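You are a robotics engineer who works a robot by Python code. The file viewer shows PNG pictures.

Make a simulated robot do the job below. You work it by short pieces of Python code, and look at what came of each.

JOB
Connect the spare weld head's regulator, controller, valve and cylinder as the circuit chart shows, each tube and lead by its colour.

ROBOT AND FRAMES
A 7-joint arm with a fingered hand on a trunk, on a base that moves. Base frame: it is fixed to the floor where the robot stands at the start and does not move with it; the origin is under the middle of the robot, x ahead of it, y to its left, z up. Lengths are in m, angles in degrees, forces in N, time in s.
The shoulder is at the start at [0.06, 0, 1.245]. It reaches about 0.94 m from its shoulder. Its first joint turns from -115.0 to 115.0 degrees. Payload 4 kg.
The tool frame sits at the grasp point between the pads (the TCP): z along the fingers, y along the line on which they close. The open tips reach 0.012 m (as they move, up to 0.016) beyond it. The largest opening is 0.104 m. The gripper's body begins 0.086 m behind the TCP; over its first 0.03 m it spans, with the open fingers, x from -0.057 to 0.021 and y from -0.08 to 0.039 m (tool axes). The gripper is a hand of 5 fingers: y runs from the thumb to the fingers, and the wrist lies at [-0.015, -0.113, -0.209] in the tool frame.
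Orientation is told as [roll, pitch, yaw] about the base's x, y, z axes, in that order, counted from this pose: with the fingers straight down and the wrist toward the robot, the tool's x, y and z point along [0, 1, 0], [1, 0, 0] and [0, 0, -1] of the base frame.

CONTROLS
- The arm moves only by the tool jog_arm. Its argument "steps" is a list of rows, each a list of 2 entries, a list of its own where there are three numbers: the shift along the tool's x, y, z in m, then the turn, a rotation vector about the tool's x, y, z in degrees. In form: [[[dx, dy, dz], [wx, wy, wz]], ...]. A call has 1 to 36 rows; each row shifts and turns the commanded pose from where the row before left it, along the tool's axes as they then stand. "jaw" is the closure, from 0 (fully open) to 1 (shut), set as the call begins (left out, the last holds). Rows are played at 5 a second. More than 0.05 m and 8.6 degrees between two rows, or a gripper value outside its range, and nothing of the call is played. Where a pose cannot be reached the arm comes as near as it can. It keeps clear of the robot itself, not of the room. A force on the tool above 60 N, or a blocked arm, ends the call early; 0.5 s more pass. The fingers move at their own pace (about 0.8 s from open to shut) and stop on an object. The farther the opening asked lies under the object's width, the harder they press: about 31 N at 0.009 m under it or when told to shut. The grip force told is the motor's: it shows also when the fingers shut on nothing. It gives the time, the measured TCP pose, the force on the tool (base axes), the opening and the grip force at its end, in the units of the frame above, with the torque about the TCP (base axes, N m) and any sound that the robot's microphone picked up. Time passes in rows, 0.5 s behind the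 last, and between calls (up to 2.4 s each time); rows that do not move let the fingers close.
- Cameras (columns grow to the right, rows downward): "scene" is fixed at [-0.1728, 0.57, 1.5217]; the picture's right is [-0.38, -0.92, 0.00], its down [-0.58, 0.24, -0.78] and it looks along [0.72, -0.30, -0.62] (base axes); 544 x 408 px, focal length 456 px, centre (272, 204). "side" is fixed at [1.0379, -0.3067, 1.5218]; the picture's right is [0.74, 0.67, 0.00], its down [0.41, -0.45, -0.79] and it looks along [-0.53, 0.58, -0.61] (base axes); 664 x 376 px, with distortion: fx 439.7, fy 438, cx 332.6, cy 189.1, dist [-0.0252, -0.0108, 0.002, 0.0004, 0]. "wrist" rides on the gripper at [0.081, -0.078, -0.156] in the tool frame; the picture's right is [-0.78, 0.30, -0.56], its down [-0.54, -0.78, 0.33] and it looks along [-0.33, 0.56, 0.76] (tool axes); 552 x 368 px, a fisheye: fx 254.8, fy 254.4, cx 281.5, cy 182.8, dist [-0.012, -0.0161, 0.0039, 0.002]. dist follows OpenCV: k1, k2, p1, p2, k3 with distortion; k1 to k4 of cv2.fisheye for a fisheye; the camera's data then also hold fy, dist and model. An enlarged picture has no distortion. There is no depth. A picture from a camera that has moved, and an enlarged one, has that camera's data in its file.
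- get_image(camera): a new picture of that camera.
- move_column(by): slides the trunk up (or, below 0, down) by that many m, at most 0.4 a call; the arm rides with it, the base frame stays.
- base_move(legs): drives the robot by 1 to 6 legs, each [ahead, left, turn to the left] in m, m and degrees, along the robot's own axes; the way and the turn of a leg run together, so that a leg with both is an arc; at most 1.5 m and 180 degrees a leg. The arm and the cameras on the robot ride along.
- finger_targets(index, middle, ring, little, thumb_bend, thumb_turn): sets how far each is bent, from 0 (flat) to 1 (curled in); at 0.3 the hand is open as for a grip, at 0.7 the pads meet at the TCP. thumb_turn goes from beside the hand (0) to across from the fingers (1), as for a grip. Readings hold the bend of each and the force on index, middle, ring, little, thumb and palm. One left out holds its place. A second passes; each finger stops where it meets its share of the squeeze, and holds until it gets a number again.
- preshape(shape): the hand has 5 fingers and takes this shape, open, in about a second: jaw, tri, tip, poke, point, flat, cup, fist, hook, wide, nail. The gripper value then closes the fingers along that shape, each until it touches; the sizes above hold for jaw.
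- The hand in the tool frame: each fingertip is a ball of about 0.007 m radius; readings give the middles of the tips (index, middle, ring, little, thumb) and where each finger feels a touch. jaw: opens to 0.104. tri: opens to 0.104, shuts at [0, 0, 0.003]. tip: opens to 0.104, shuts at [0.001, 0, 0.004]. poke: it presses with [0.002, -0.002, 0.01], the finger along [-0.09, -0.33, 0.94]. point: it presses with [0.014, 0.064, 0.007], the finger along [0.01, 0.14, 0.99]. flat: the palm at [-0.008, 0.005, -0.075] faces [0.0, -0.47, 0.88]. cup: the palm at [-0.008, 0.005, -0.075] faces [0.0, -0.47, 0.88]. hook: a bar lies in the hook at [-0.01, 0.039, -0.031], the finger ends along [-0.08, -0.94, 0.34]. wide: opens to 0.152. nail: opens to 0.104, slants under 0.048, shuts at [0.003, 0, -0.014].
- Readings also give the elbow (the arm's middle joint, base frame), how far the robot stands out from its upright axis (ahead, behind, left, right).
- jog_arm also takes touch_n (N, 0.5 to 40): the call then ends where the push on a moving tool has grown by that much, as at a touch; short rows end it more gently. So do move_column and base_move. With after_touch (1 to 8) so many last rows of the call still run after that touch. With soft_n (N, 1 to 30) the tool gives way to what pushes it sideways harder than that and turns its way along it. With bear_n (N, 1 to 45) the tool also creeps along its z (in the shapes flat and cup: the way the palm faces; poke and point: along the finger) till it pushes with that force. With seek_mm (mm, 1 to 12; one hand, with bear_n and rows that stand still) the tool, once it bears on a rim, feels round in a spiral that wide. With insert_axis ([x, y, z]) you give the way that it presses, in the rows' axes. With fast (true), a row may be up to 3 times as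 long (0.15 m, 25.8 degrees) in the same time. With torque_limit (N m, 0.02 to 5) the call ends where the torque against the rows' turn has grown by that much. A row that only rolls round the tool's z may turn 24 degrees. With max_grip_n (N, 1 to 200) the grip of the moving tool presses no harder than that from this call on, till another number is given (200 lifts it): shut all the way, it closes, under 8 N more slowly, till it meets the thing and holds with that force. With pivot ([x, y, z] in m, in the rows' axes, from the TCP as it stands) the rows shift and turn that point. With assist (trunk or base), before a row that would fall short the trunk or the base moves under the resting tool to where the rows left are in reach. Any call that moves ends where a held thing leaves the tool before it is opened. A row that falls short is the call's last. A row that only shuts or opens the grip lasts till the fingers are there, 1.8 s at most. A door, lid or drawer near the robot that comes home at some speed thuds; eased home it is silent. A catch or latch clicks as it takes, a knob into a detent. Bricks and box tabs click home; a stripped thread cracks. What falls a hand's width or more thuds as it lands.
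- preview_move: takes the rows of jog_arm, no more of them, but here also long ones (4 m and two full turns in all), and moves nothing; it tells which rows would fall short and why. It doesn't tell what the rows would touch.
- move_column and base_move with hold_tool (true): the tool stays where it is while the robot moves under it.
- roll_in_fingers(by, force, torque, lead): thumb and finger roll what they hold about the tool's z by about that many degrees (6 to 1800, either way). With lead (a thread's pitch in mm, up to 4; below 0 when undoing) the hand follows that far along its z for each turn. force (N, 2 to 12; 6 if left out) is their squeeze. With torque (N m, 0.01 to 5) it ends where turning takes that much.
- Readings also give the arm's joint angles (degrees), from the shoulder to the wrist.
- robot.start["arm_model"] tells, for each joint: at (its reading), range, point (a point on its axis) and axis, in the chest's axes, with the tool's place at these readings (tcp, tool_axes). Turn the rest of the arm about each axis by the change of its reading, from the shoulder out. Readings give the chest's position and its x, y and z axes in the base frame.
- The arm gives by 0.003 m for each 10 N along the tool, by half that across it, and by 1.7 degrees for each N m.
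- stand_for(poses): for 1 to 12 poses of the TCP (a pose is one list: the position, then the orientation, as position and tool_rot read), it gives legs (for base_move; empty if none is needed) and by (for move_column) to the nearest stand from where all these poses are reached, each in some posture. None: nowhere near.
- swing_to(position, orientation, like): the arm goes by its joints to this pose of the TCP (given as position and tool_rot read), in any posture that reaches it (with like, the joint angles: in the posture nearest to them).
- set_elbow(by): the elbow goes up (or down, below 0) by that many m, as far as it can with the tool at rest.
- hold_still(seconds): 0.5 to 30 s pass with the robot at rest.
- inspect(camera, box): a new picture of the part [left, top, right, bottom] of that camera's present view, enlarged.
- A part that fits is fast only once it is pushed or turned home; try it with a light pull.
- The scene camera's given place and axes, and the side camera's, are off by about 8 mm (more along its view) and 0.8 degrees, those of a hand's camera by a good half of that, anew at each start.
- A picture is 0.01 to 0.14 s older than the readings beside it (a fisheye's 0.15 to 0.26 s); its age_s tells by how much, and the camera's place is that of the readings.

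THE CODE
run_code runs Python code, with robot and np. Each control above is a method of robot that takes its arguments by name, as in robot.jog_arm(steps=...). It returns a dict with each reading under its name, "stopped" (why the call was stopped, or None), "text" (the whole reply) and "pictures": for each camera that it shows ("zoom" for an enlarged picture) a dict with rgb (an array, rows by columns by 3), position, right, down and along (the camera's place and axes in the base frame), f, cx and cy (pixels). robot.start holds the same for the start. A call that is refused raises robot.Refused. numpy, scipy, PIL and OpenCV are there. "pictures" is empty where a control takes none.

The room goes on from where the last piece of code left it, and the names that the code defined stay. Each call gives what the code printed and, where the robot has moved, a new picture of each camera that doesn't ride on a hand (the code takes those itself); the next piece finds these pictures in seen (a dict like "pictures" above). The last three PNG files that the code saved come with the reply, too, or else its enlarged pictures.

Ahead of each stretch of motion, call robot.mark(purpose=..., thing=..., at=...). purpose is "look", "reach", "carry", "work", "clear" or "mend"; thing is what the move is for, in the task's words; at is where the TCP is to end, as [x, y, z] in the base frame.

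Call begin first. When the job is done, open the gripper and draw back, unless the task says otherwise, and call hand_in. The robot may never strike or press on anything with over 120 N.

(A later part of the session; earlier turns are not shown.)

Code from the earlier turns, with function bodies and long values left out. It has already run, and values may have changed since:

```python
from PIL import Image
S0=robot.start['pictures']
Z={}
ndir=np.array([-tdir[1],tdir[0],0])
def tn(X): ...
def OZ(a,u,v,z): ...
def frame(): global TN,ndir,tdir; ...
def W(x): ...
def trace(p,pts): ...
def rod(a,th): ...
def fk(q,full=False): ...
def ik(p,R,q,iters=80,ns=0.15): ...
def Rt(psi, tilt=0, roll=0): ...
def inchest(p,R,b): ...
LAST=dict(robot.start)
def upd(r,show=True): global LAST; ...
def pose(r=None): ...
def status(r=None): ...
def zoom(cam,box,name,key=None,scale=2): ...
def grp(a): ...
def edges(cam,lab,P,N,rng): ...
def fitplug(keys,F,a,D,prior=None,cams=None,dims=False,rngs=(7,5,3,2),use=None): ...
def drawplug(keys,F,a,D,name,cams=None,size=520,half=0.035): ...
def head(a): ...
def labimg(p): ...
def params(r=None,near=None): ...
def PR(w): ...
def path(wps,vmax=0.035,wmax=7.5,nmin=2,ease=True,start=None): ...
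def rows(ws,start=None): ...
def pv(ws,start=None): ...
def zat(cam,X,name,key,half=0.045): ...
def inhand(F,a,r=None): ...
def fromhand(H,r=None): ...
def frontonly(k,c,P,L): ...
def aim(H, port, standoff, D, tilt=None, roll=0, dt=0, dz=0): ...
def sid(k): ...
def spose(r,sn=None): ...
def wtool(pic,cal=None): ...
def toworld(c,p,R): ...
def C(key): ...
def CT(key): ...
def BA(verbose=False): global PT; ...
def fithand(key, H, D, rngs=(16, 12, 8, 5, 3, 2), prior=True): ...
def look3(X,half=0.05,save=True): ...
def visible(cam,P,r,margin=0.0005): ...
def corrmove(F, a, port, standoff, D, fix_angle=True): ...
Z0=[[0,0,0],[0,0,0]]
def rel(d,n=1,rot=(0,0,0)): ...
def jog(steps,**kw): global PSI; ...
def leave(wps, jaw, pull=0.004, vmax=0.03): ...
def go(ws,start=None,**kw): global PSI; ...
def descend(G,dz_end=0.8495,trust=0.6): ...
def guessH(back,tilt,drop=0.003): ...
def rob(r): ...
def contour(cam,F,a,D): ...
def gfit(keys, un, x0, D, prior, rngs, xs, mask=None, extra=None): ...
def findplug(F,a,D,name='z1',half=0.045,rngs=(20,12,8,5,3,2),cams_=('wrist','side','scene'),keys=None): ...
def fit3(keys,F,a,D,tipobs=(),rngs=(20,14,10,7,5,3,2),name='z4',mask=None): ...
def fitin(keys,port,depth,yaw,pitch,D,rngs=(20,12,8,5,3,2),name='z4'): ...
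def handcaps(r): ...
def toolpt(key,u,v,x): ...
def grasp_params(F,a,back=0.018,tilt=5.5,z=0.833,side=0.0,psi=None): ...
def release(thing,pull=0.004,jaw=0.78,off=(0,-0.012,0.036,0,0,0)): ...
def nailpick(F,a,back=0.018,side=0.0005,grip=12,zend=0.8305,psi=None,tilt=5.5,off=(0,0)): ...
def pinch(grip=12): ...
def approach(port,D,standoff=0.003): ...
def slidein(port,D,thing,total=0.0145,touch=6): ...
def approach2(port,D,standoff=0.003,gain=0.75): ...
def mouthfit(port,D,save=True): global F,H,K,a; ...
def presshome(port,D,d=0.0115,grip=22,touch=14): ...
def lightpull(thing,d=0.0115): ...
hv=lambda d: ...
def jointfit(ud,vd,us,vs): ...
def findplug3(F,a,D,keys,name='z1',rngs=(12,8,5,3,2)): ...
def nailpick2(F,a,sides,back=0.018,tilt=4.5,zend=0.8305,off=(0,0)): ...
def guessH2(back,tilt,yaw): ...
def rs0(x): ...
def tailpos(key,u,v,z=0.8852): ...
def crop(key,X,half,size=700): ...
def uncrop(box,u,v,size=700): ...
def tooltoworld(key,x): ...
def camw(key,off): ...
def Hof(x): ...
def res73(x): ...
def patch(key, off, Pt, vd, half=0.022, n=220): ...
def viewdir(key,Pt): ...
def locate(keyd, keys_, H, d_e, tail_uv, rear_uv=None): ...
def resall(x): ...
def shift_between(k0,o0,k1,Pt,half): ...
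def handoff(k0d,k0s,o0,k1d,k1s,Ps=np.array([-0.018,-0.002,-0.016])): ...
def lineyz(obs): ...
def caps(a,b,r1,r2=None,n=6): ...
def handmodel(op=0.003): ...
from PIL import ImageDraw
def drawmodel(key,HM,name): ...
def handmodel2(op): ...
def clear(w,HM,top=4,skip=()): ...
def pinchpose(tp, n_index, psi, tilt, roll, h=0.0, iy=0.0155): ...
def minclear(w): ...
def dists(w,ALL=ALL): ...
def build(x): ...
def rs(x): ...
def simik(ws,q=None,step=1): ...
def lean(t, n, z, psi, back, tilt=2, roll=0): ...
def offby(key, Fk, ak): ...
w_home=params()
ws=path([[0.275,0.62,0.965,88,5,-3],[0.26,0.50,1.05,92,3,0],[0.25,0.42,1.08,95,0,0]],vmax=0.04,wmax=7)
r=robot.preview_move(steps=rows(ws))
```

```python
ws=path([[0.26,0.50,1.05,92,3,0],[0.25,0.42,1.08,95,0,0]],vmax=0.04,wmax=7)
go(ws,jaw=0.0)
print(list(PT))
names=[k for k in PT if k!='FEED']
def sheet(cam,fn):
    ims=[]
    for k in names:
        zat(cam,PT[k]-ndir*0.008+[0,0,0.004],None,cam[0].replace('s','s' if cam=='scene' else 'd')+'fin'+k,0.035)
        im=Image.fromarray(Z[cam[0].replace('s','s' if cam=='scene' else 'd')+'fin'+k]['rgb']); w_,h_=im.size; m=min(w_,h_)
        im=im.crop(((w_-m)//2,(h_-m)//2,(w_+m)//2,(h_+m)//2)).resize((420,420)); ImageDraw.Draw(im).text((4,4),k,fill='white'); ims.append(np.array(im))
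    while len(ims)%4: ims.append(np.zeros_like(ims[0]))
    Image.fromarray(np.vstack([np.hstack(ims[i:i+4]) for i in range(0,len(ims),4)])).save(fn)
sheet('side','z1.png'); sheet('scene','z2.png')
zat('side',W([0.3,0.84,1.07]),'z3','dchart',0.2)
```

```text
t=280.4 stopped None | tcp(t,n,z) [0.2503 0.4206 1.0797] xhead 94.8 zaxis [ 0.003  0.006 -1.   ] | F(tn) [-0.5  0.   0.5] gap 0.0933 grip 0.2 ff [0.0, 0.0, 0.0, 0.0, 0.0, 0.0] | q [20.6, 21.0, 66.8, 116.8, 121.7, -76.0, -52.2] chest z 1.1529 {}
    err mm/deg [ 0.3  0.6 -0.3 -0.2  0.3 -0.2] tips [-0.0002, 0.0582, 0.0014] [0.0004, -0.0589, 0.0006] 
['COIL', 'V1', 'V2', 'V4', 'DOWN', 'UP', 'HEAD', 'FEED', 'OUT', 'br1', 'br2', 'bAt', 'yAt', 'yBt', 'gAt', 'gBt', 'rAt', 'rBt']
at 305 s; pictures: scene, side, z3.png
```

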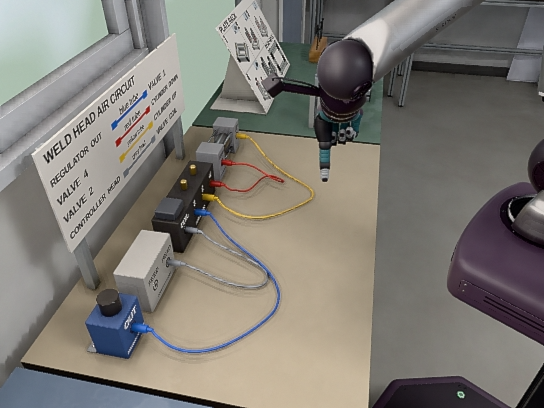

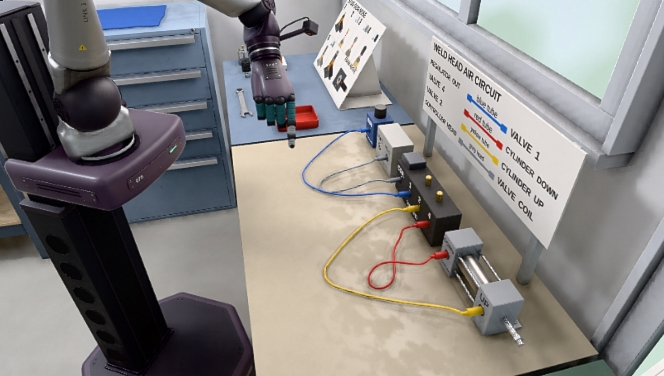

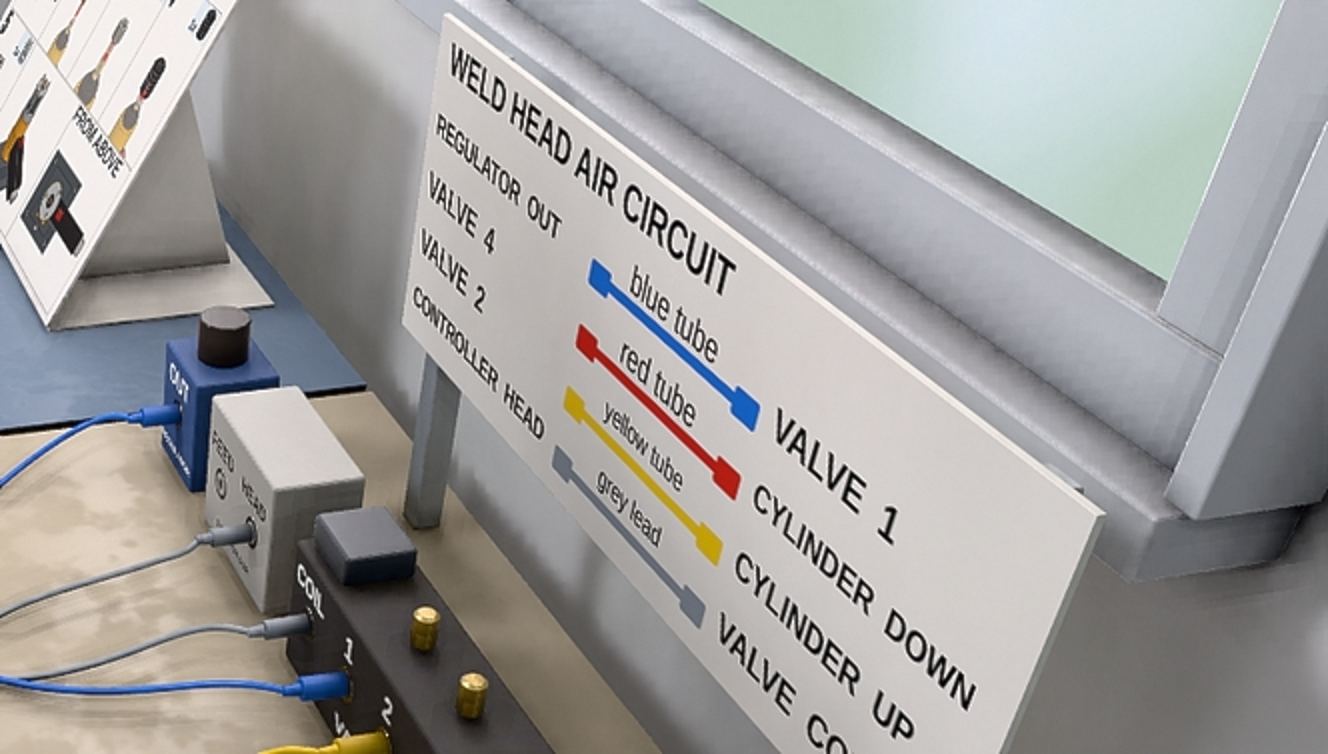

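```python
names=['OUT','V1','V4','DOWN','V2','UP','HEAD','COIL']
for pre,fn in (('d','z1.png'),('s','z2.png')):
    ims=[]
    for k in names:
        im=Image.fromarray(Z[pre+'fin'+k]['rgb']); w_,h_=im.size; m=min(w_,h_)
        im=im.crop(((w_-m)//2,(h_-m)//2,(w_+m)//2,(h_+m)//2)).resize((400,400)); ImageDraw.Draw(im).text((4,4),k,fill='magenta'); ims.append(np.array(im))
    Image.fromarray(np.vstack([np.hstack(ims[:4]),np.hstack(ims[4:])])).save(fn)
Image.fromarray(np.hstack([S0['scene']['rgb'],seen['scene']['rgb']])).save('z3.png')
```

```text
at 305 s; pictures: z1.png, z2.png, z3.png
```

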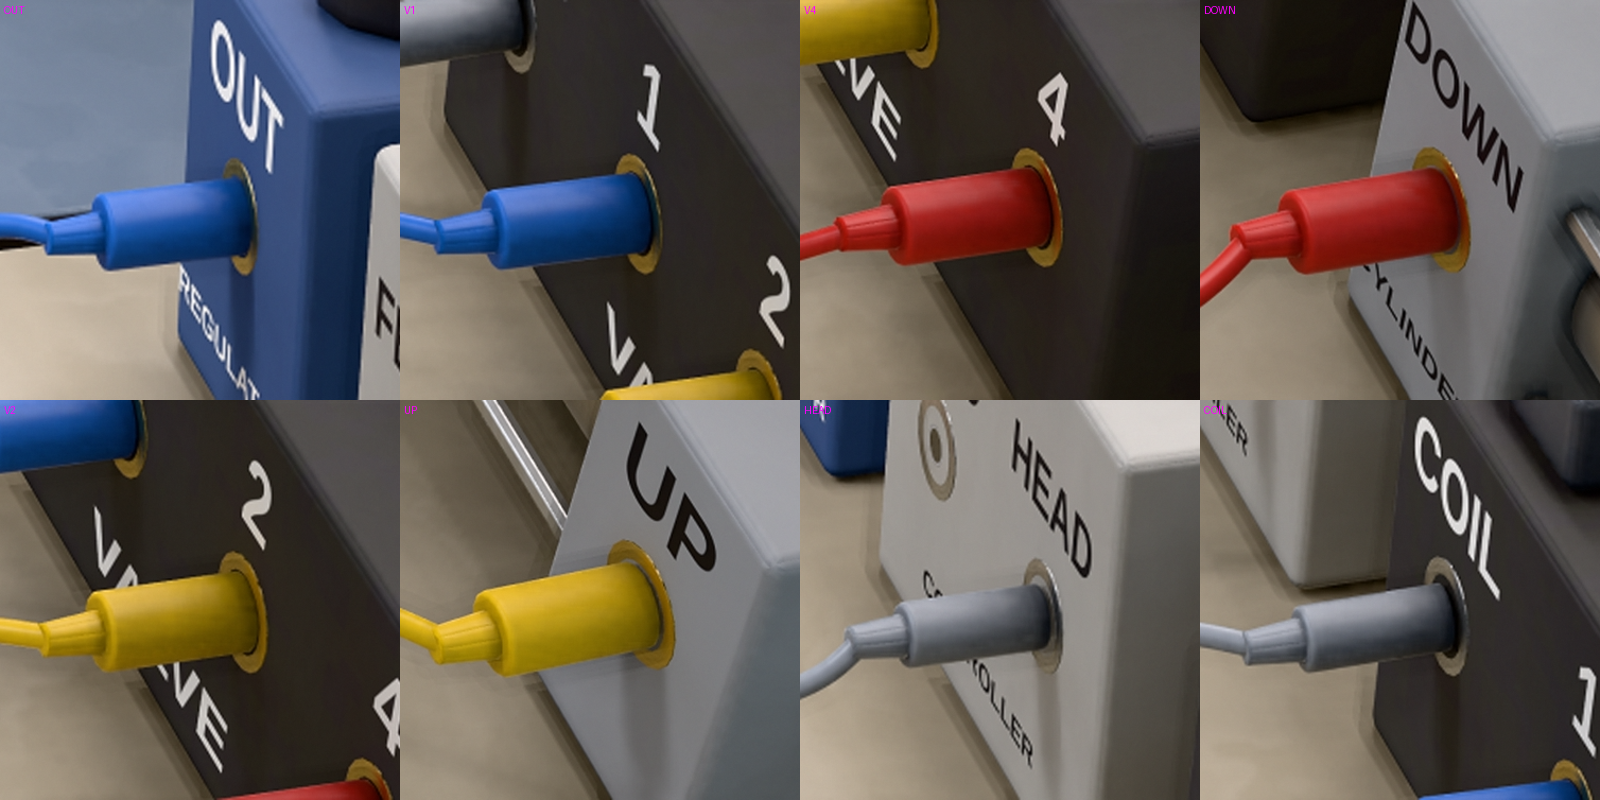

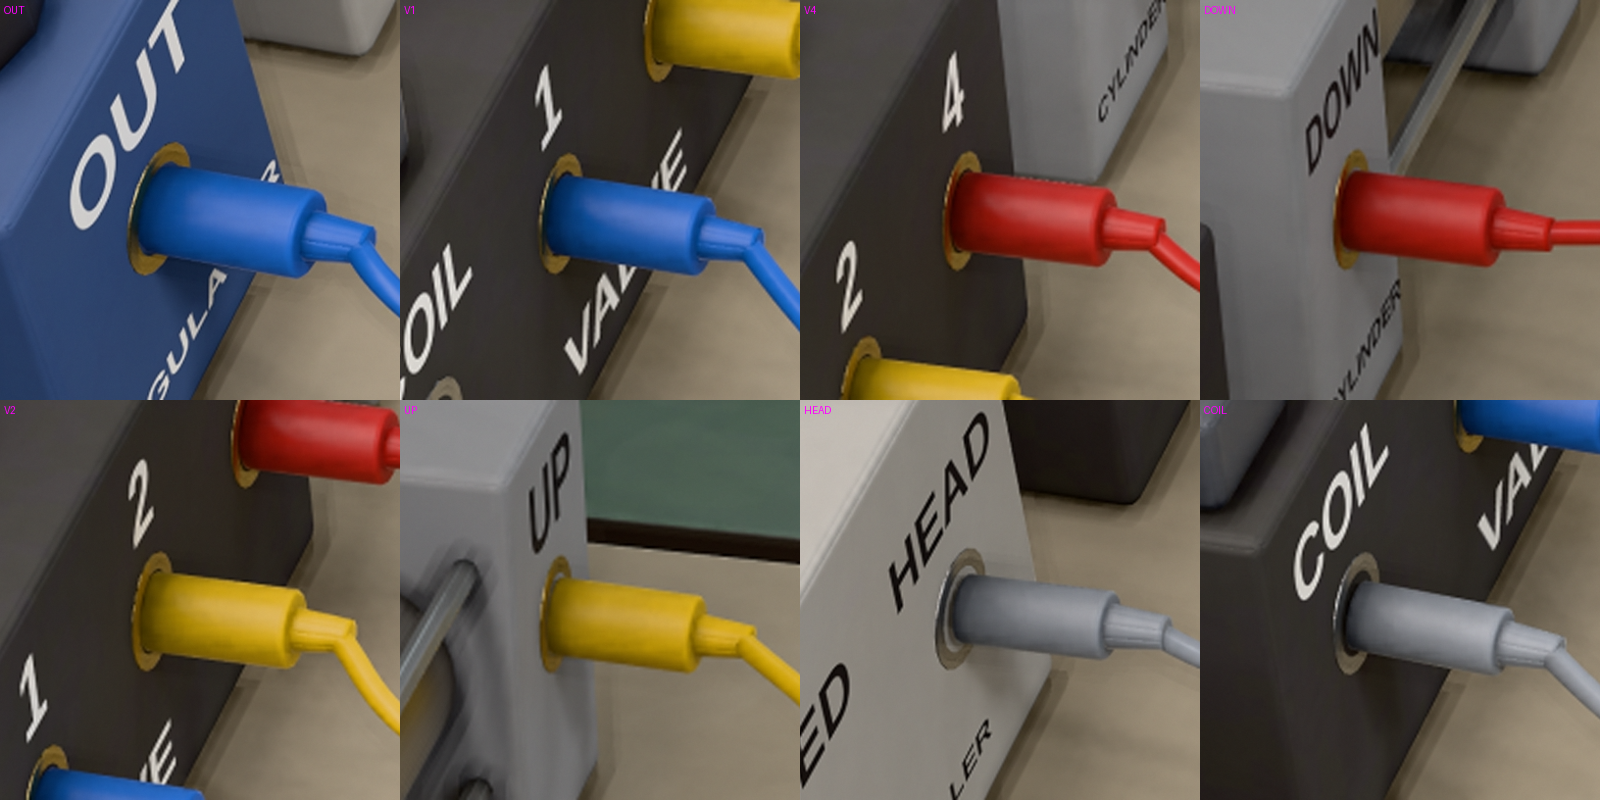

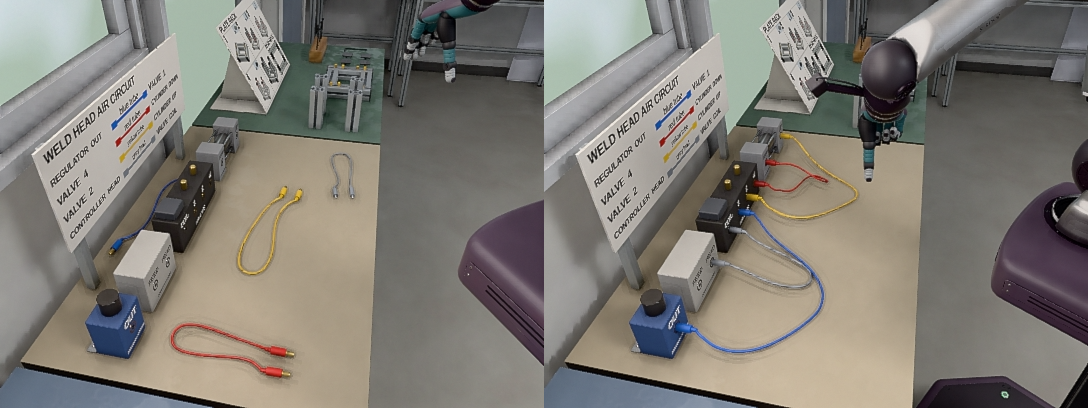

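Request:
hand_in()

```text
Handed in.
```

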